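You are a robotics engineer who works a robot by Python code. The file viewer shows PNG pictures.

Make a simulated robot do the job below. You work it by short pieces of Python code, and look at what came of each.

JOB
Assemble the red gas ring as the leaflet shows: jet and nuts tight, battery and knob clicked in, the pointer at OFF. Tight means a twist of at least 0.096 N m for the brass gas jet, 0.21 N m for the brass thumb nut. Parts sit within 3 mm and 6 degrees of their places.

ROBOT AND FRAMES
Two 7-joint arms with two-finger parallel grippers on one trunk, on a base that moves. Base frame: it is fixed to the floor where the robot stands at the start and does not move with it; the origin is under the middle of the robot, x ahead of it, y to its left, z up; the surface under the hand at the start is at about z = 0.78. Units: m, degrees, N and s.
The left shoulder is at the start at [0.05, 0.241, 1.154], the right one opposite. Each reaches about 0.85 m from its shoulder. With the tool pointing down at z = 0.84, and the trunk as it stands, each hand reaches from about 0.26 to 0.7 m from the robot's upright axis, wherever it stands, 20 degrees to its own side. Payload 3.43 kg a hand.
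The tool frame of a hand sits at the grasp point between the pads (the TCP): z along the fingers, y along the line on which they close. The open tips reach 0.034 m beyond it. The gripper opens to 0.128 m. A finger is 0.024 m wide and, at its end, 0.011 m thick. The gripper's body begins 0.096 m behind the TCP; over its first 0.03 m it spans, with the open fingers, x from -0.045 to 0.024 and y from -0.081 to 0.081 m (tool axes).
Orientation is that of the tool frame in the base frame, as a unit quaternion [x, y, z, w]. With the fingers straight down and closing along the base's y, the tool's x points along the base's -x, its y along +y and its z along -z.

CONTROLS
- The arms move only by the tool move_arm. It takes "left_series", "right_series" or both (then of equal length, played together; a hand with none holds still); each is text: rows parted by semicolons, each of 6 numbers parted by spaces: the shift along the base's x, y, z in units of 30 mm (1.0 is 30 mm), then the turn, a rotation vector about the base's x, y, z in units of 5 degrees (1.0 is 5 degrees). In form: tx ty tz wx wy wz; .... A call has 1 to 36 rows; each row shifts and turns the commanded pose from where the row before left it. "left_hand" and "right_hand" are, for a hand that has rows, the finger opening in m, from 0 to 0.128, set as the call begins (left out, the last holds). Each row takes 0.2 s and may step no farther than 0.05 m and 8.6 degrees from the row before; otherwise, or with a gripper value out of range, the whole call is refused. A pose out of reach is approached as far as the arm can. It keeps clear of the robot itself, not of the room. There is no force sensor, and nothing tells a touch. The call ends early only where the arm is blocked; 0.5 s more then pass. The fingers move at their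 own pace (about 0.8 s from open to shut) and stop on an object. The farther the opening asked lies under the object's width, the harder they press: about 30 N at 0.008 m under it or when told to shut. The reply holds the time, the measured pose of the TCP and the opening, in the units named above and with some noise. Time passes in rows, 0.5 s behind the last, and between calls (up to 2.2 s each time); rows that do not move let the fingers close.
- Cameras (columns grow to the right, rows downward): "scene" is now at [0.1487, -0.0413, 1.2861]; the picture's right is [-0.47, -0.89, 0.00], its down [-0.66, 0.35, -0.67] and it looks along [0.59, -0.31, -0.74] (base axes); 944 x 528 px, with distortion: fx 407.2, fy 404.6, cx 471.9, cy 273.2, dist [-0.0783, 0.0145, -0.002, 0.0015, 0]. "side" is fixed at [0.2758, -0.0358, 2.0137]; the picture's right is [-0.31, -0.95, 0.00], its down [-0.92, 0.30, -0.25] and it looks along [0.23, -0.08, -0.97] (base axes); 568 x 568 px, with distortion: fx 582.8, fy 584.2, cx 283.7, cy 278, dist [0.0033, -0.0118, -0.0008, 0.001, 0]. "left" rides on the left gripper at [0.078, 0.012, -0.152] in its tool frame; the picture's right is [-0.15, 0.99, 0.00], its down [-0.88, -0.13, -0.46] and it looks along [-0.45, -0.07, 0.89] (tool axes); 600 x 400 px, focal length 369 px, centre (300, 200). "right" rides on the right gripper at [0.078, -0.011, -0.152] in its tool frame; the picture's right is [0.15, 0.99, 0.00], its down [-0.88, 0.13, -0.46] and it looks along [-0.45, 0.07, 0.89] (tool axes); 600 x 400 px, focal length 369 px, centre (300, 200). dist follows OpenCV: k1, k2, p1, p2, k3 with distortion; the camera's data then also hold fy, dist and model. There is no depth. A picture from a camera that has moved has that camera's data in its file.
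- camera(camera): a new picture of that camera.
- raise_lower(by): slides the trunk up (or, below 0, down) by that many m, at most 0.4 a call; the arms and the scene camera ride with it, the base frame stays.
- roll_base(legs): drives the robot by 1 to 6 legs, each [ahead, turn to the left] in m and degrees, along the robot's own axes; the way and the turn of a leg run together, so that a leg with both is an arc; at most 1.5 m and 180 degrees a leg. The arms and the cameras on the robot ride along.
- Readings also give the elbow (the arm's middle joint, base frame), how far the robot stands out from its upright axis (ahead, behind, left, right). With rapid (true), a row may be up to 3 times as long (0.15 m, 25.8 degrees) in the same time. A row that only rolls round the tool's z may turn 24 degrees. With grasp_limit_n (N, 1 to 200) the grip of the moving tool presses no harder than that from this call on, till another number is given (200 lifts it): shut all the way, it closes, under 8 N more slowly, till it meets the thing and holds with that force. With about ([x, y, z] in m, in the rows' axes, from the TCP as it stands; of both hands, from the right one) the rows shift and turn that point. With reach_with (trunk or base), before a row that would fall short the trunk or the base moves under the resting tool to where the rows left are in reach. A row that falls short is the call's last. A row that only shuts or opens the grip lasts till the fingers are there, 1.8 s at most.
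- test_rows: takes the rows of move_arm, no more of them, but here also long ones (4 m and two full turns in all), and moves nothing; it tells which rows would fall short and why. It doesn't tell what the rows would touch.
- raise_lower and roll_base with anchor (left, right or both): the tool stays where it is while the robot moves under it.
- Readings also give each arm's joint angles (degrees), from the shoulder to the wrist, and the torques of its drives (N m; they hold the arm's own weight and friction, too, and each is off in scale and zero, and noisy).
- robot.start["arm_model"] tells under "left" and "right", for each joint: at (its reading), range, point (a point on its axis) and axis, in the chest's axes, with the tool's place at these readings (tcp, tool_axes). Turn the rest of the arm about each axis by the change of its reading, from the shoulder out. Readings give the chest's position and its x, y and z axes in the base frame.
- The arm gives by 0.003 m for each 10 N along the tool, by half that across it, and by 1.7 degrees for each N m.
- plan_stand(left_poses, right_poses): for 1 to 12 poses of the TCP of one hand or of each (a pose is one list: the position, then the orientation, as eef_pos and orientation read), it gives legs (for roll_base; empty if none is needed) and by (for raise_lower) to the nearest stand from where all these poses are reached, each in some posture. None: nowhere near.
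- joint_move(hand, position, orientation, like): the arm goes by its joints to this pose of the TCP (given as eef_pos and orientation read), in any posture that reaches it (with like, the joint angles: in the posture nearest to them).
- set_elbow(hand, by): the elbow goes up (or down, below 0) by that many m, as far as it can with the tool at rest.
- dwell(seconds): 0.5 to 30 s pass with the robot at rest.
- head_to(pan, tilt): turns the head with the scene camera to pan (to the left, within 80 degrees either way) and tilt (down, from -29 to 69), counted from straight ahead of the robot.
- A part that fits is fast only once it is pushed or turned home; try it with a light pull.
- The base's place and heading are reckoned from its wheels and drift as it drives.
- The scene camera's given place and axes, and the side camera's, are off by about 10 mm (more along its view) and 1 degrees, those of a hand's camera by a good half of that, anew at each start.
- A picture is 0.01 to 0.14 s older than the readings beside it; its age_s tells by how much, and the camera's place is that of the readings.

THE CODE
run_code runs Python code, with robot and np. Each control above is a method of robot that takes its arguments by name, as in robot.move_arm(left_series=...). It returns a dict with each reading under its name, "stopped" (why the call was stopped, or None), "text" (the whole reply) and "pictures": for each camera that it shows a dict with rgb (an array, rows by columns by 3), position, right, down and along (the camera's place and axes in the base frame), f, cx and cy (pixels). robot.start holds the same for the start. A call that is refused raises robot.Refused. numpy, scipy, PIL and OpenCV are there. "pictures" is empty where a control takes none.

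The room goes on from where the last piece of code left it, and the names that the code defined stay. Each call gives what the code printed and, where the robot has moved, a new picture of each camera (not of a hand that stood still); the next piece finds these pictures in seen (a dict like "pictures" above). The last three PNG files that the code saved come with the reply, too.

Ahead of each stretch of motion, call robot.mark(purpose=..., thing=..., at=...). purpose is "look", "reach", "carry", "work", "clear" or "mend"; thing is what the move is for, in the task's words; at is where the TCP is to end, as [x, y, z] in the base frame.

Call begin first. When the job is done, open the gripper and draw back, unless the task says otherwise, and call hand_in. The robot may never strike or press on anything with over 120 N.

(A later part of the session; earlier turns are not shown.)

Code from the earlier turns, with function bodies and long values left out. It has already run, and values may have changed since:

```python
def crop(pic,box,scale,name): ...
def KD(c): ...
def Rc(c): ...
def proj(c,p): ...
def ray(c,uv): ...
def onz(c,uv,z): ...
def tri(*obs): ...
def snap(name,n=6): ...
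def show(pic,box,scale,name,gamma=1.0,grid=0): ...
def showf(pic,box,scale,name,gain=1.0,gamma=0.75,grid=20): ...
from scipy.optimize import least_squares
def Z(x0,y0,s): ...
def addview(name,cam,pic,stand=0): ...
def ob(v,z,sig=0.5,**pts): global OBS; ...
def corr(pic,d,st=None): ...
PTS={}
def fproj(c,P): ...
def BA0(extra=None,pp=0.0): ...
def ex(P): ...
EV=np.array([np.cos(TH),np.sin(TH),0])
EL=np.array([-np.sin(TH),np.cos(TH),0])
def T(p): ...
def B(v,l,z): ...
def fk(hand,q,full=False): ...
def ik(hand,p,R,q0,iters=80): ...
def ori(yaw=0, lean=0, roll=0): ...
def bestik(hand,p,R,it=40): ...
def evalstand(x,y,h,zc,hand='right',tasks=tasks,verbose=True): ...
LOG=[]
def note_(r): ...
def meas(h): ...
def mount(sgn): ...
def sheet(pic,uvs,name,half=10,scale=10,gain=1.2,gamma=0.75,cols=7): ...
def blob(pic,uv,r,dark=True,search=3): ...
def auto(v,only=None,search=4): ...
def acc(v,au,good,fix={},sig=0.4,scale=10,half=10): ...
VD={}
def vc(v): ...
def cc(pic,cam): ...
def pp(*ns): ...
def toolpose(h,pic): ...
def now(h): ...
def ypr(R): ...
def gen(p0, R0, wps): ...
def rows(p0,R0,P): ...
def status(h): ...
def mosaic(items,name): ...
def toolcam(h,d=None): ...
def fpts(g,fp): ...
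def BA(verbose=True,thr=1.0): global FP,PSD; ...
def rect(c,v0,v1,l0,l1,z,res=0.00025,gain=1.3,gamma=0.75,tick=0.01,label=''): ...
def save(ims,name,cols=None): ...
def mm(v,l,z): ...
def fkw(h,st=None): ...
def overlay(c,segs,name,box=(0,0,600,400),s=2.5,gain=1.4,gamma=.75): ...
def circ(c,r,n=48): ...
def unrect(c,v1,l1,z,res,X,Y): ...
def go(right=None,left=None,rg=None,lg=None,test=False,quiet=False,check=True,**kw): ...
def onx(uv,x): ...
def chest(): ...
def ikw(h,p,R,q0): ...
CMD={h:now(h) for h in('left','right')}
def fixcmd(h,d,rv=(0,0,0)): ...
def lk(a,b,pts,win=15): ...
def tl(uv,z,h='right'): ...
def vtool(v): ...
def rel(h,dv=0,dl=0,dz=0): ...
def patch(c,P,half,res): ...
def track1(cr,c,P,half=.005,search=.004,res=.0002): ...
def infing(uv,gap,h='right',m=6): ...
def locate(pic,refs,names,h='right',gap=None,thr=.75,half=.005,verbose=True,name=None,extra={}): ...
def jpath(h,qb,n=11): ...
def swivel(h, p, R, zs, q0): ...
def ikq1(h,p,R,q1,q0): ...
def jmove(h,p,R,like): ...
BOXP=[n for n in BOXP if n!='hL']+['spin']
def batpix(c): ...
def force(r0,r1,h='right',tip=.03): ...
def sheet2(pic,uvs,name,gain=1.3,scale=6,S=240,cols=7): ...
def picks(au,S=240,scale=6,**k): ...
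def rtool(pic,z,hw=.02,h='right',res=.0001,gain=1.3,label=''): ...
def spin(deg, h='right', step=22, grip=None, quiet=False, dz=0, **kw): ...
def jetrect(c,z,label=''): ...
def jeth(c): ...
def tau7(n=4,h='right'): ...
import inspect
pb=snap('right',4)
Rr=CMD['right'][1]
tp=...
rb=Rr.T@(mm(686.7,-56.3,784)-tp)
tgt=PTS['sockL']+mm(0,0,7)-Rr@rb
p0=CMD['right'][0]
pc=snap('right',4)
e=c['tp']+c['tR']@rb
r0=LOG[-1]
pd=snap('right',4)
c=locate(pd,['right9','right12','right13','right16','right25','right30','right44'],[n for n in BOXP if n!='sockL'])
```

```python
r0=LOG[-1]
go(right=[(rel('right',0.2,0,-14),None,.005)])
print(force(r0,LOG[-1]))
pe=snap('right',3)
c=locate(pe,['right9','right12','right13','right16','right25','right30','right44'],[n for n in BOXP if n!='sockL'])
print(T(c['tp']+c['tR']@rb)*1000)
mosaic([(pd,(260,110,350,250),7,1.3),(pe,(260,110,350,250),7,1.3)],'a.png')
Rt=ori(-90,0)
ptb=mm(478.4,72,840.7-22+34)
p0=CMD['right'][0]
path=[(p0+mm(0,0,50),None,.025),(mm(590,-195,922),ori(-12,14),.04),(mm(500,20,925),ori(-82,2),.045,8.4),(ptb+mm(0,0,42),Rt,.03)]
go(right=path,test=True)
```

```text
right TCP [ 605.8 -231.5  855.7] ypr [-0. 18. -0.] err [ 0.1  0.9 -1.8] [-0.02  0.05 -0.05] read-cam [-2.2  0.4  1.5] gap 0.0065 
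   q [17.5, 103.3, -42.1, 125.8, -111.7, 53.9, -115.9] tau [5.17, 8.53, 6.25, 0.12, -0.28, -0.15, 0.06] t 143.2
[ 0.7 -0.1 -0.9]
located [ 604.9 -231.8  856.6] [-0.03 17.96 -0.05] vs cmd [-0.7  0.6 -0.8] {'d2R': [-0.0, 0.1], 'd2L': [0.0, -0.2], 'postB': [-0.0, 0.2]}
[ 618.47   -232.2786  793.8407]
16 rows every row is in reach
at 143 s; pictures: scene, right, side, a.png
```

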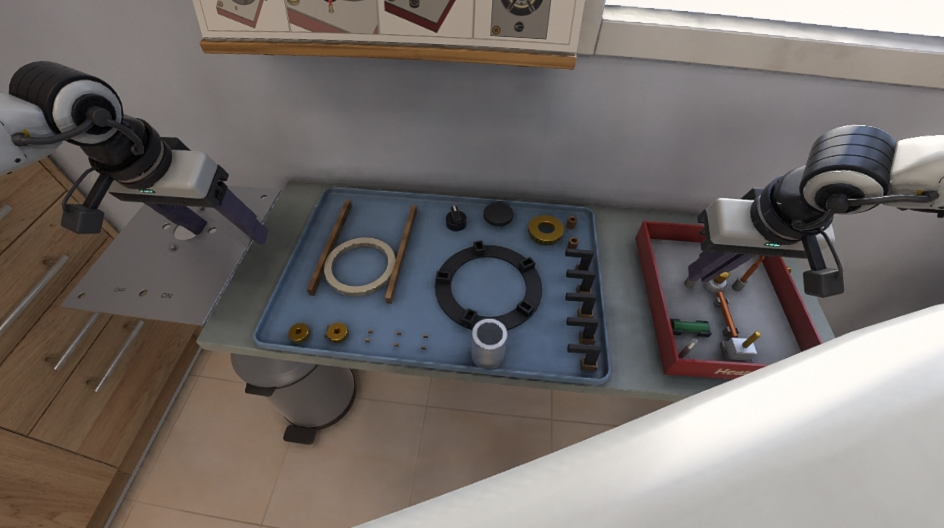

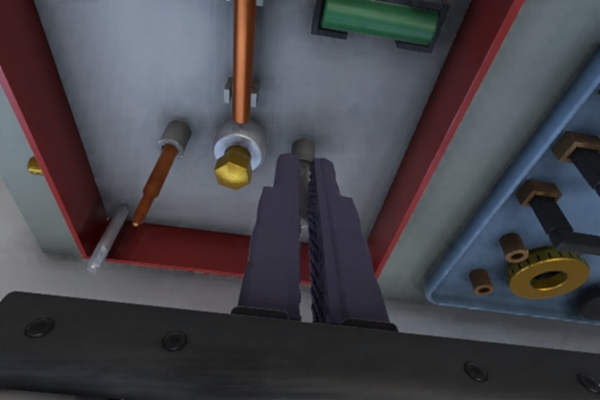

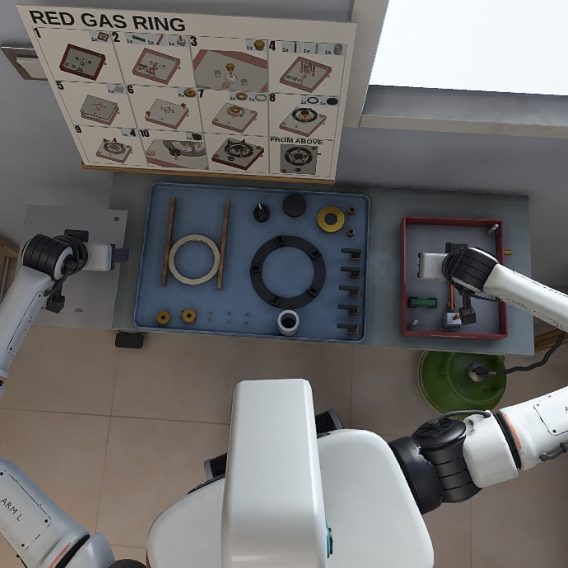

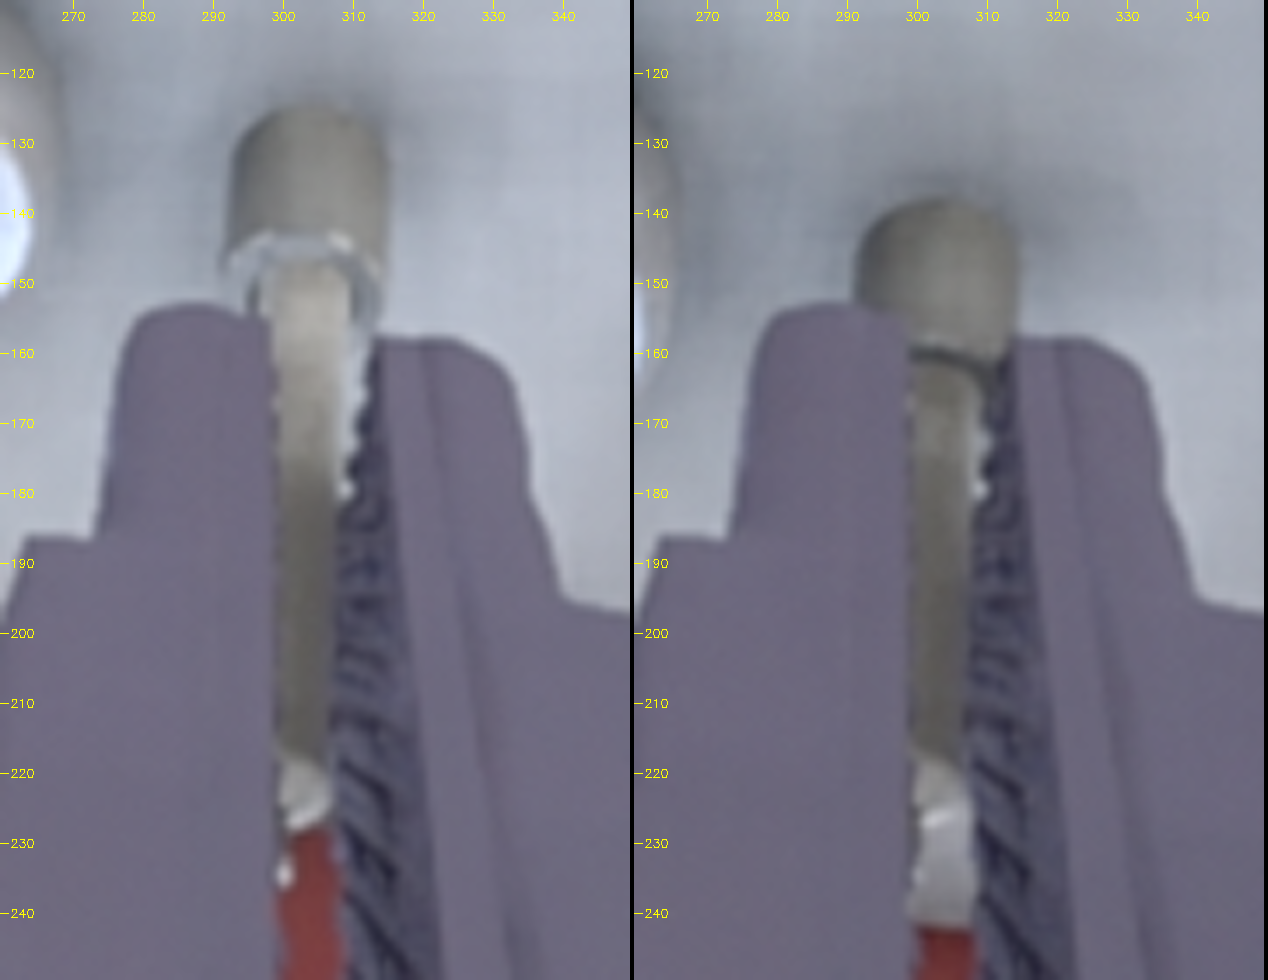

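```python
p0=CMD['right'][0]
robot.mark(purpose='clear',thing='white igniter',at=(p0+mm(0,0,52)).tolist())
go(right=[('wait',2),(p0+mm(0,0,52),None,.02)],rg=.02,quiet=True)
robot.mark(purpose='reach',thing='mixing tube',at=ptb.tolist())
go(right=path[1:],rg=.062)
pa=snap('right',4)
showf(pa,(0,0,600,400),2.5,'a.png',1.2)
s=snap('scene',3); showf(s,(620,200,850,400),6,'b.png',1.2)
```

```text
right TCP [478.5  72.3 893.2] ypr [-90.2   0.1  -0.4] err [ 0.1  0.3 -1.5] [-0.11  0.4  -0.22] read-cam [-2.1  0.1  0.6] gap 0.0626 
   q [72.7, 38.7, -76.7, 120.6, -100.2, 98.7, 14.5] tau [11.93, 0.43, 6.62, 1.29, -0.02, -0.06, -0.01] t 148.4
at 148 s; pictures: scene, right, side, a.png, b.png
```

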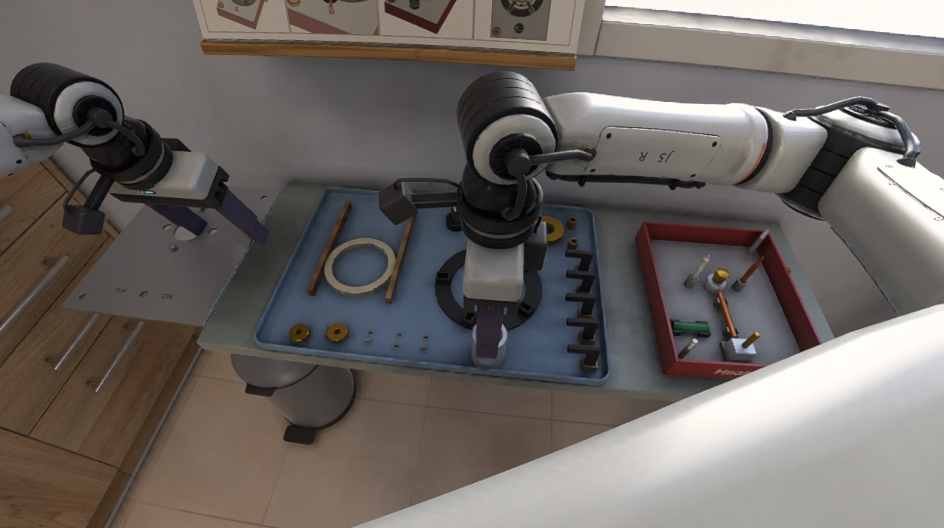

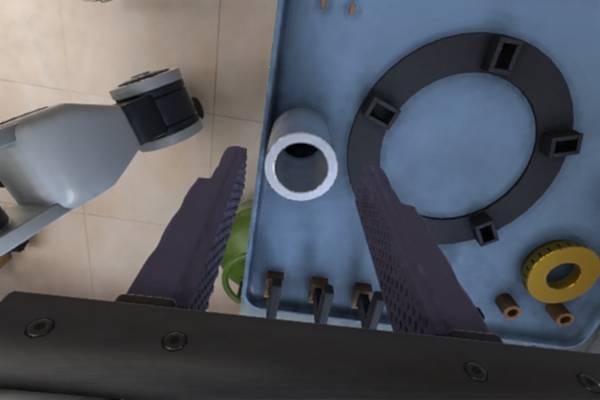

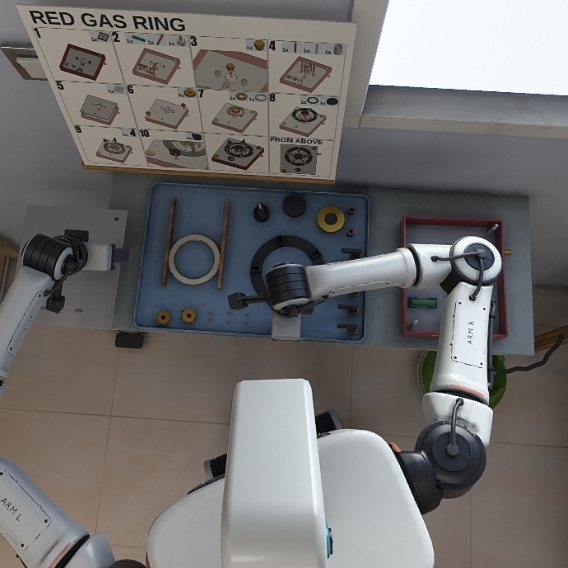

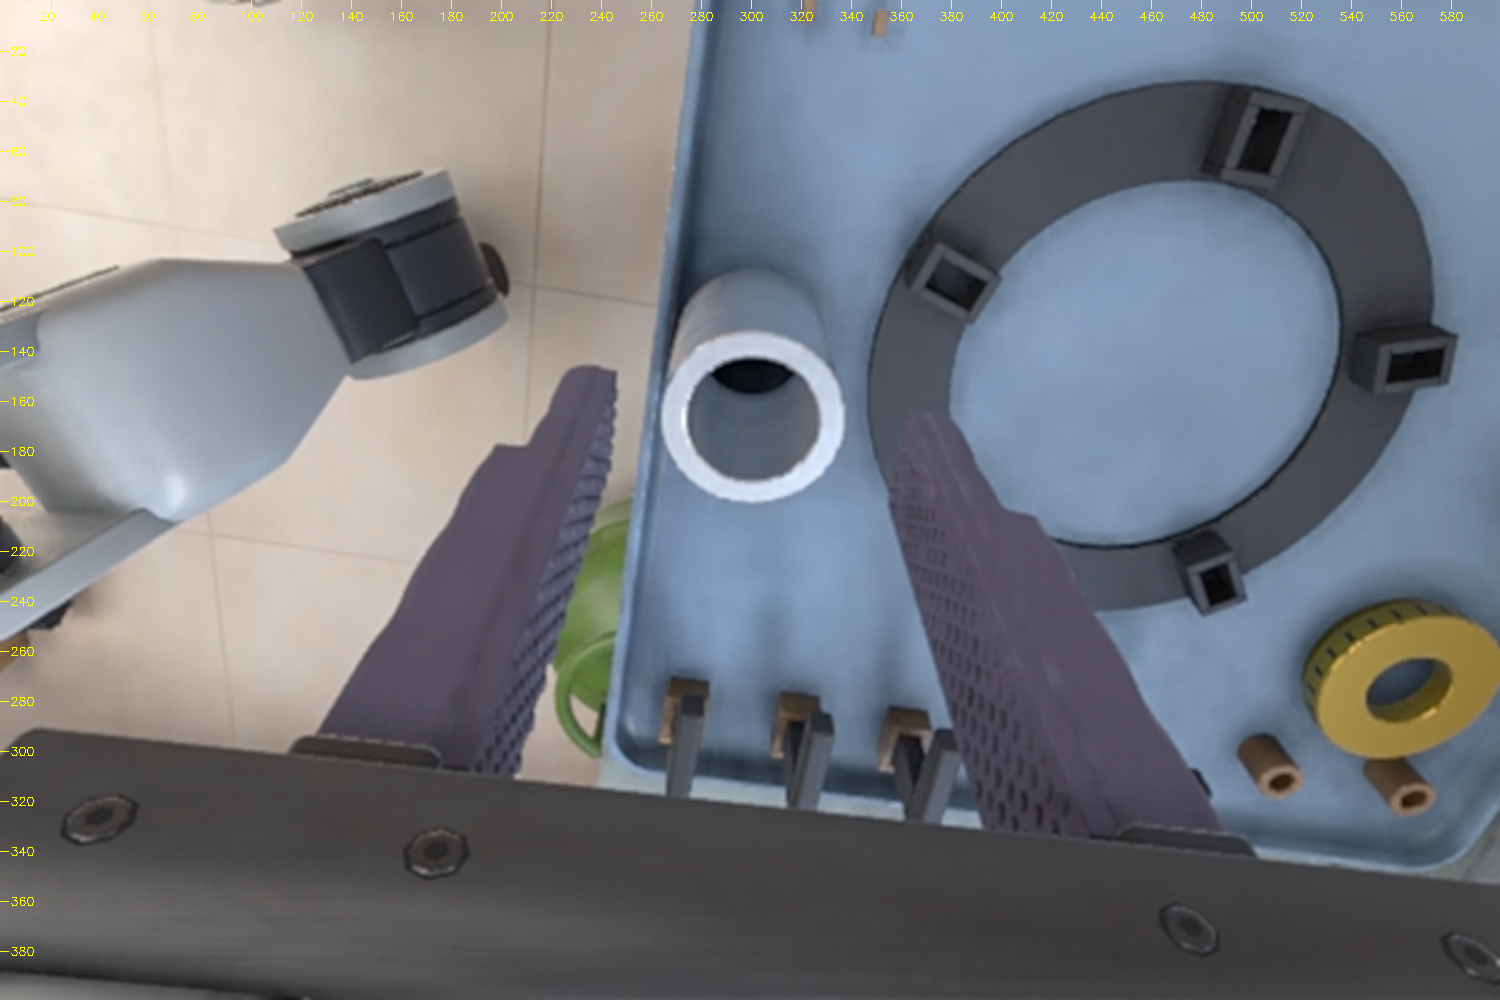

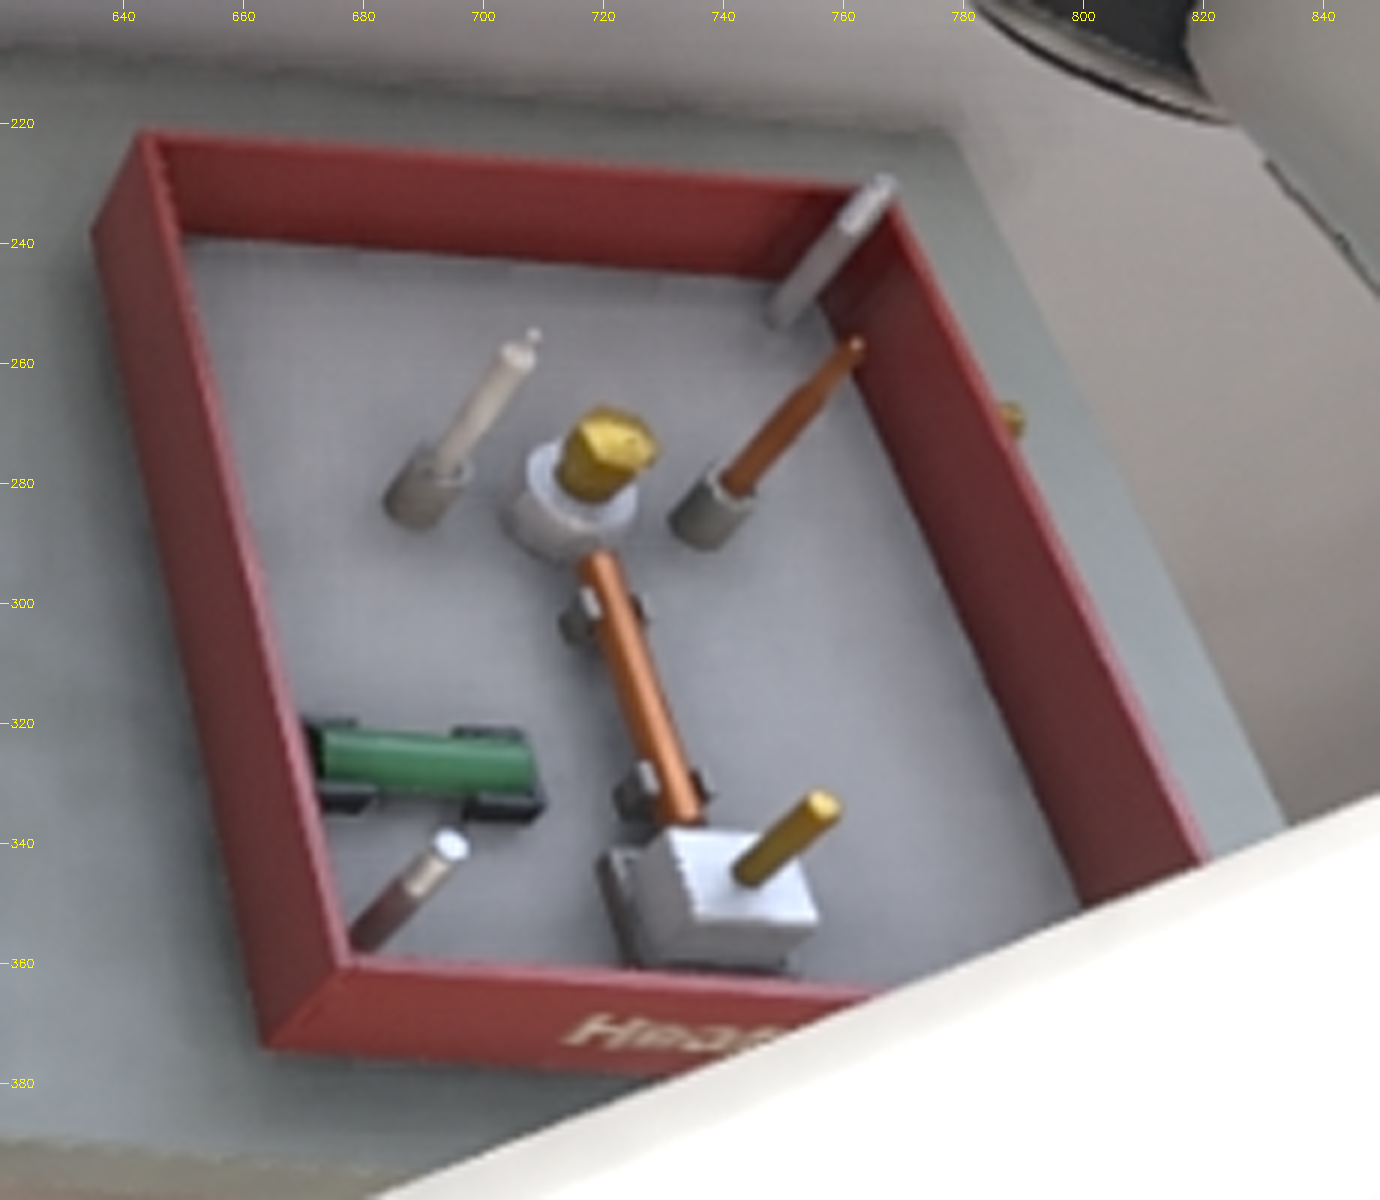

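```python
from scipy.ndimage import map_coordinates, gaussian_filter1d
def fitcirc(c,p,r,sign=0,ang=None,w=.002,fixr=False,chan=None,verbose=True,ex=EV,ey=EL,minq=.35):
    # edge-fit a circle lying in the plane (ex,ey) through p; sign>0: brighter outside
    im=c['f32'].mean(2) if chan is None else c['f32']@np.array(chan,float)
    ang=np.radians(np.arange(0,360,6) if ang is None else np.array(ang,float)); p=np.array(p,float); r0=r
    for it in range(3):
        t=np.linspace(-w,w,61); pts=[];q=[]
        for a in ang:
            d=np.cos(a)*ex+np.sin(a)*ey; uv=fproj(c,p+(r+t)[:,None]*d)
            g=gaussian_filter1d(map_coordinates(im,[uv[:,1],uv[:,0]],order=3,mode='nearest'),2,order=1)
            g=np.abs(g) if sign==0 else sign*g; k=np.argmax(g[3:-3])+3
            pts.append((r+t[k])*np.array([np.cos(a),np.sin(a)])); q.append(g[k])
        pts=np.array(pts);q=np.array(q); pts=pts[q>minq*np.median(q)]
        f=(lambda x:(np.linalg.norm(pts-x[:2],axis=1)-(r0 if fixr else x[2]))*1000)
        s=least_squares(f,[0,0,r],loss='cauchy',f_scale=.15,x_scale=.001)
        p=p+s.x[0]*ex+s.x[1]*ey; r=r0 if fixr else s.x[2]; w=max(.001,w*.7)
    if verbose: print('circle',np.round((T(p) if ex is EV else p)*1000,2),'r',round(r*1000,2),'n',len(pts),'res',np.round(np.median(np.abs(s.fun)),2))
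    return p,r
def tc(pic,h='right'):
    t=dict(toolcam(h)); t['f32']=pic['f32']; return t
EX=np.array([1.,0,0]);EY=np.array([0,1.,0])
c=cc(pa,'right')
fitcirc(c,PTS['tube'],.0215,-1); fitcirc(c,PTS['tube'],.0155,1)
for z in (.0525,.054): 
    fitcirc(tc(pa),[0,0,z],.0215,-1,ex=EX,ey=EY,w=.003); fitcirc(tc(pa),[0,0,z],.0155,1,ex=EX,ey=EY,w=.003)
save([rect(c,.44,.68,-.09,.17,.799,.00025),],'a.png',1)
patube=pa
```

```text
circle [477.52  69.54 840.67] r 21.93 n 60 res 0.08
circle [477.61  69.42 840.67] r 16.04 n 60 res 0.1
circle [-2.67 -0.56 52.5 ] r 21.92 n 60 res 0.06
circle [-2.78 -0.48 52.5 ] r 16.03 n 60 res 0.1
circle [-3.28 -0.46 54.  ] r 22.08 n 60 res 0.06
circle [-3.39 -0.39 54.  ] r 16.14 n 60 res 0.1
at 148 s; pictures: a.png
```

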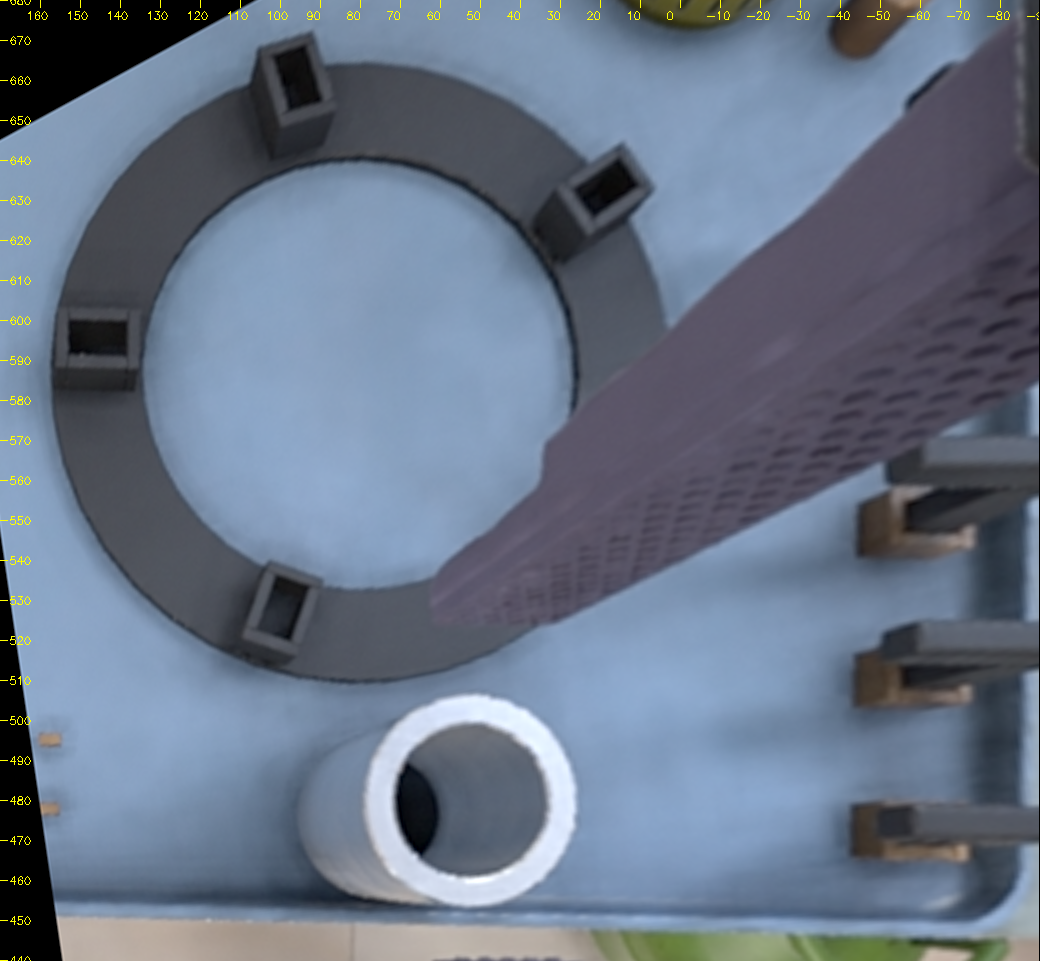

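```python
pg=ptb+mm(-.5,-2.6,0)
go(right=[(pg+mm(0,0,20),None,.025),(pg,None,.012)],quiet=True)
pa=snap('right',3)
go(right=[('wait',1)],rg=0.0,grasp_limit_n=20)
pb=snap('right',4)
for z in (.0105,.012):
    fitcirc(tc(pa),[0,0,z],.016,1,ex=EX,ey=EY,w=.003); fitcirc(tc(pb),[0,0,z],.016,1,ex=EX,ey=EY,w=.003)
showf(pb,(200,100,420,300),6,'a.png',1.2)
```

```text
right TCP [478.2  69.7 852.3] ypr [-90.1   0.    0.1] err [ 0.3  0.3 -0.4] [-0.02 -0.07 -0.13] read-cam [-1.2 -0.1 -1. ] gap 0.0436 
   q [68.2, 39.5, -80.1, 120.0, -106.5, 94.6, 13.1] tau [11.81, 0.66, 6.37, 1.8, 0.04, 0.18, 0.0] t 150.7
circle [ 0.51 -0.62 10.5 ] r 16.15 n 60 res 0.12
circle [-0.19  0.45 10.5 ] r 16.26 n 60 res 0.14
circle [-0.16 -0.54 12.  ] r 16.25 n 60 res 0.1
circle [-0.93  0.59 12.  ] r 16.41 n 60 res 0.12
at 151 s; pictures: scene, right, side, a.png
```

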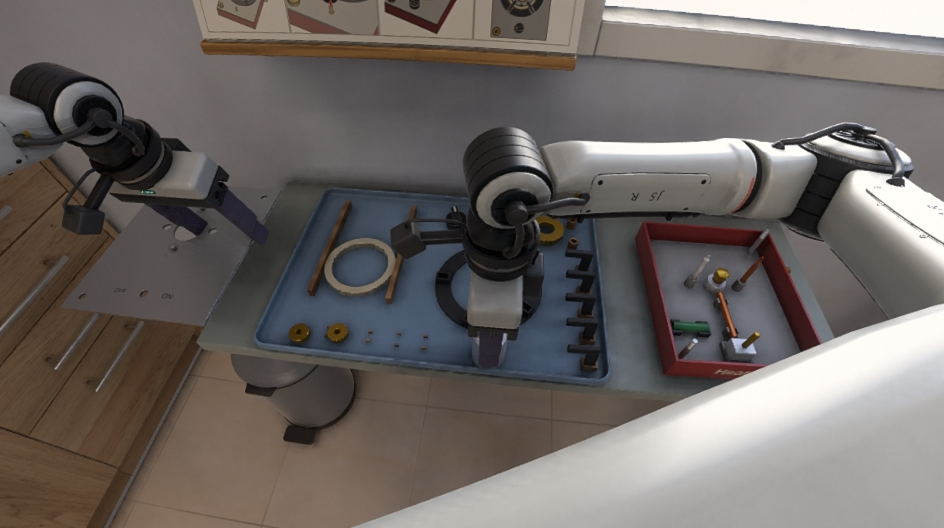

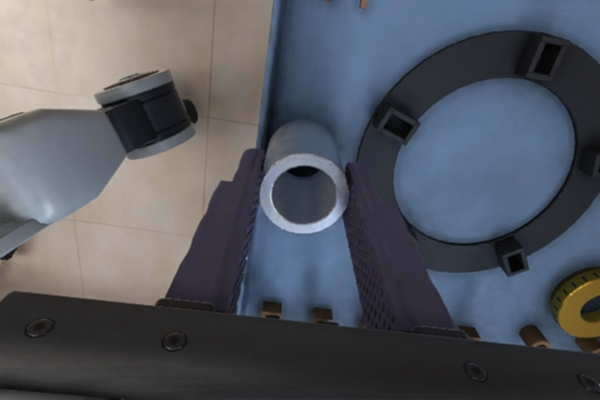

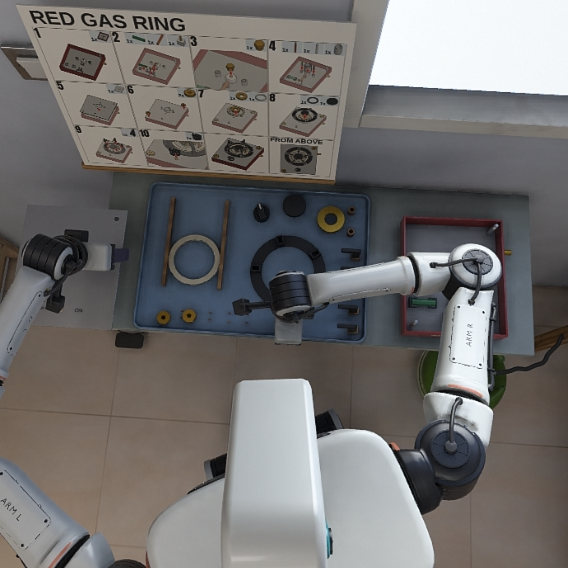

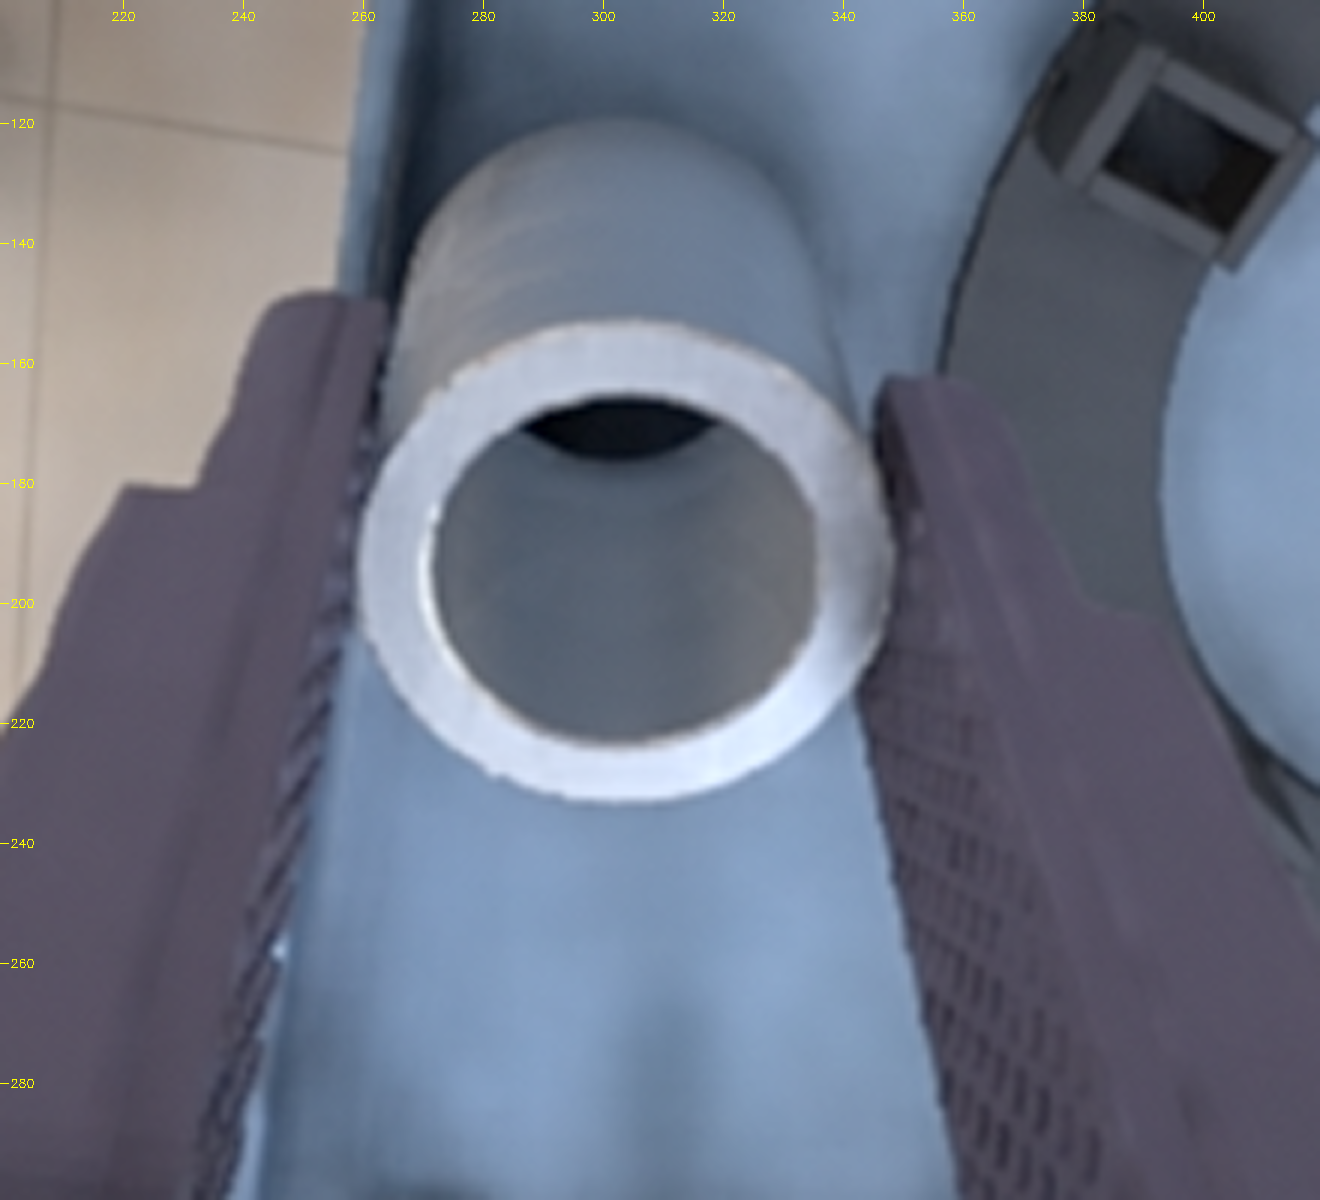

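```python
tb=np.array([-.0003,.0004,.0675])
tgt=mm(620,-270.2,838)-Rt@tb
robot.mark(purpose='carry',thing='mixing tube',at=(mm(620,-270.2,793.6)-Rt@tb).tolist())
p0=CMD['right'][0]
path=[(p0+mm(0,0,25),None,.0125),(p0+mm(8,-25,68),None,.03),(mm(590,-190,948),None,.045),(mm(615,-262,946),None,.035),(tgt+mm(0,0,25),None,.02),(tgt,None,.013)]
go(right=path)
pc=snap('right',4)
c=cc(pc,'right')
showf(pc,(0,0,600,400),2.5,'a.png',1.2)
fitcirc(tc(pc),[0,0,.0105],.016,1,ex=EX,ey=EY,w=.003)
REFS=['right9','right12','right13','right16','right25','right30','right44']
try: c=locate(pc,REFS,BOXP)
except Exception as e: print(e)
```

```text
right TCP [ 620.3 -269.4  903.9] ypr [-90.1   0.   -0.1] err [ 0.7  0.5 -1.6] [-0.04  0.09 -0.13] read-cam [-0.5  0.1  2.1] gap 0.0436 
   q [63.7, 92.8, -68.1, 106.2, -90.1, 85.5, -51.6] tau [6.82, 5.44, 7.29, 0.21, 0.08, -0.01, 0.01] t 154.3
circle [-0.18  0.29 10.5 ] r 16.53 n 59 res 0.09
located [ 621.  -269.4  903.9] [-90.12   0.04  -0.07] vs cmd [ 1.4  0.5 -1.6] {'d2L': [0.1, 0.0]}
at 154 s; pictures: scene, right, side, a.png
```

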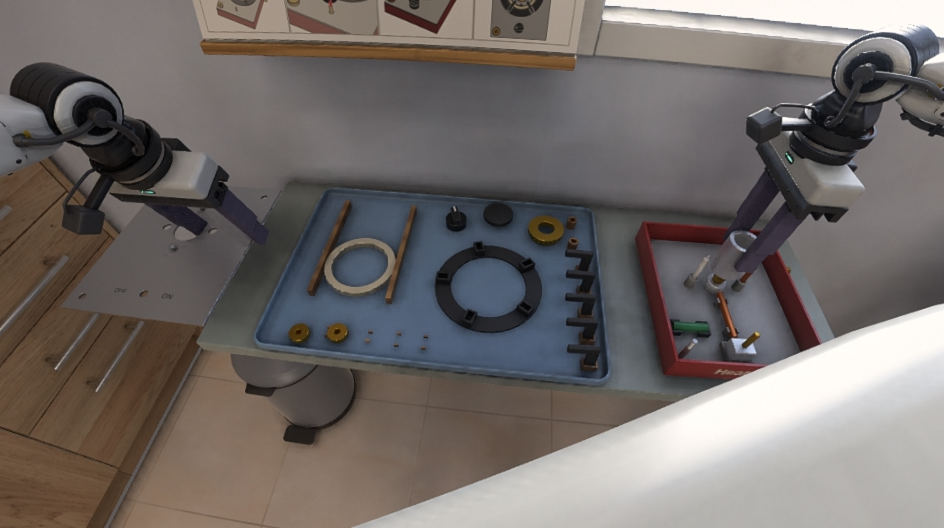

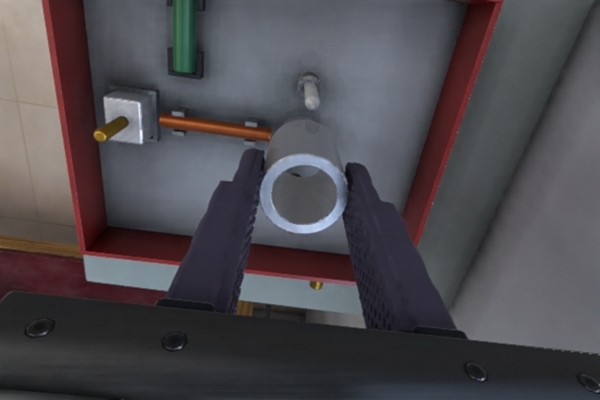

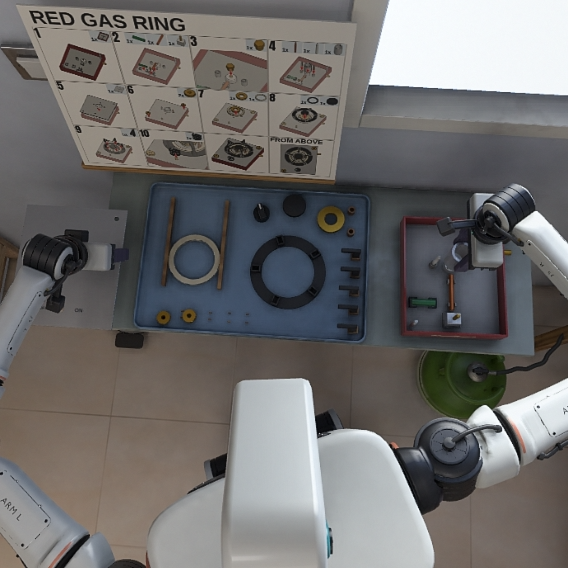

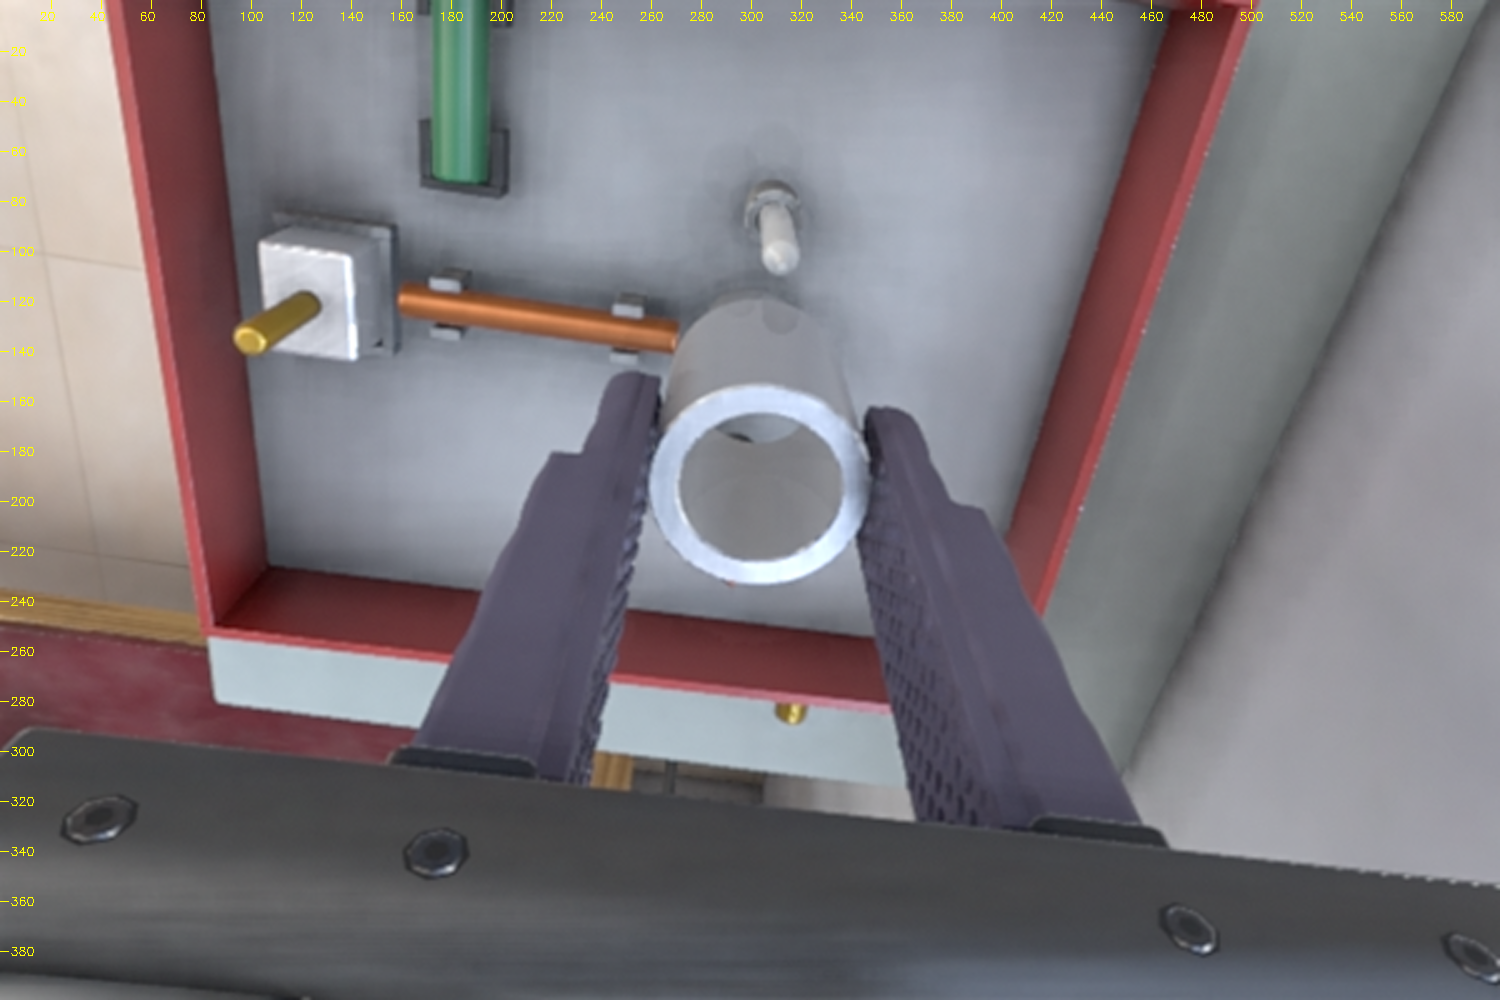

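```python
c=cc(pc,'right')
print({n:np.round(fproj(c,PTS[n]),1).tolist() for n in ['d2L','d2R','d1L','d1R','spin','sockL','bFR','bBL']})
mosaic([(pc,(85,105,195,150),10,1.2),(pc,(235,65,335,150),8,1.2)],'a.png')
mosaic([(pc,(70,235,110,270),14,1.2),(pc,(470,0,520,30),14,1.2)],'b.png')
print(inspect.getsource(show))
```

```text
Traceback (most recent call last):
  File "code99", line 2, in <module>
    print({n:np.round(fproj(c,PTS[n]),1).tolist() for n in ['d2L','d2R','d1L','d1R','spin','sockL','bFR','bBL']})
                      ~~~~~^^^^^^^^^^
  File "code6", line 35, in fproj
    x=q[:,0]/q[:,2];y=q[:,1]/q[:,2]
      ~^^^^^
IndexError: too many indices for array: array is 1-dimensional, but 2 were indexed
at 154 s; pictures: none, as the robot has not moved
```

```python
def pj(c,p): return fproj(c,np.array([p]))[0]
print({n:np.round(pj(c,PTS[n]),1).tolist() for n in ['d2L','d2R','d1L','d1R','spin','sockL','bFR','bBL']})
mosaic([(pc,(85,105,195,150),10,1.2),(pc,(235,65,335,150),8,1.2)],'a.png')
mosaic([(pc,(70,235,110,270),14,1.2),(pc,(470,0,520,30),14,1.2)],'b.png')
```

```text
{'d2L': [251.3, 124.0], 'd2R': [250.2, 143.0], 'd1L': [180.3, 112.5], 'd1R': [180.5, 132.2], 'spin': [99.4, 136.5], 'sockL': [309.8, 87.7], 'bFR': [80.5, 254.1], 'bBL': [505.8, -5.3]}
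at 154 s; pictures: a.png, b.png
```

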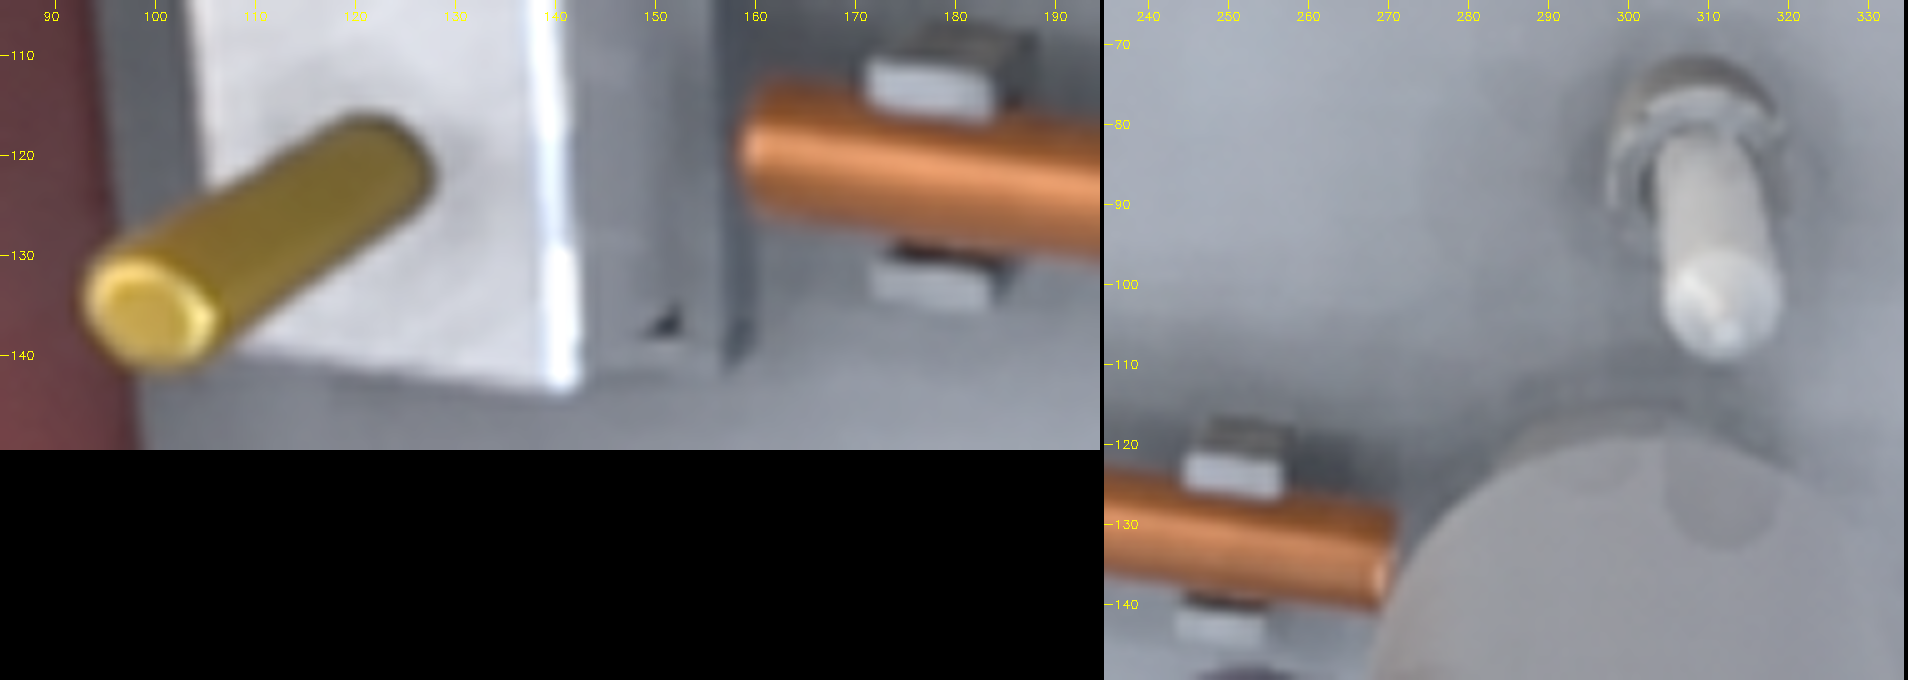

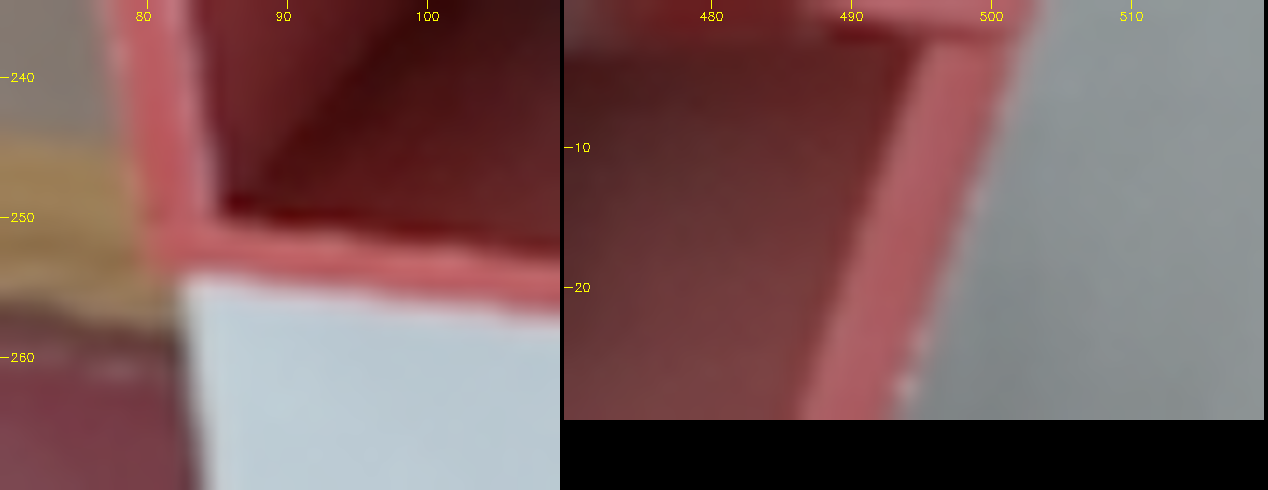

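```python
c=locate(pc,[],[],extra=dict(d2L=(250.6,123.8),d2R=(249.2,142.8),spin=(99.4,136.0),sockL=(308.9,87.0),bFR=(80.3,253.7)),name='right50')
t=tc(pc)
for z in (.0095,.0105,.0115): fitcirc(t,[0,0,z],.022,0,ex=EX,ey=EY,w=.002,ang=list(range(-60,61,6))+list(range(120,241,6)))
fitcirc(t,[0,0,.0675],.022,0,ex=EX,ey=EY,w=.002,ang=range(-75,76,5),fixr=True)
fitcirc(t,[0,0,.0675],.016,0,ex=EX,ey=EY,w=.002,ang=range(150,211,5),fixr=True)
print(T(c['tp']+c['tR']@tb)*1000)
overlay(c,[circ(c['tp']+c['tR']@tb,.022),circ(c['tp']+c['tR']@tb,.016),circ(mm(620,-270.2,793.6),.0145)],'a.png',(240,90,370,200),10)
```

```text
located [ 620.8 -269.4  904.7] [-90.14   0.03  -0.07] vs cmd [ 1.2  0.5 -0.8] {'d2L': [0.1, -0.2], 'd2R': [0.4, -0.2], 'spin': [-0.4, 0.1], 'sockL': [0.0, 0.4], 'bFR': [0.0, -0.1]}
circle [ 0.64 -0.03  9.5 ] r 21.89 n 42 res 0.11
circle [ 0.16  0.09 10.5 ] r 22.04 n 42 res 0.12
circle [-0.32  0.19 11.5 ] r 22.18 n 42 res 0.12
circle [ 0.93 -0.14 67.5 ] r 22.0 n 24 res 0.05
circle [ 1.09 -0.02 67.5 ] r 16.0 n 13 res 0.07
[ 621.0932 -269.7271  837.1564]
at 154 s; pictures: a.png
```

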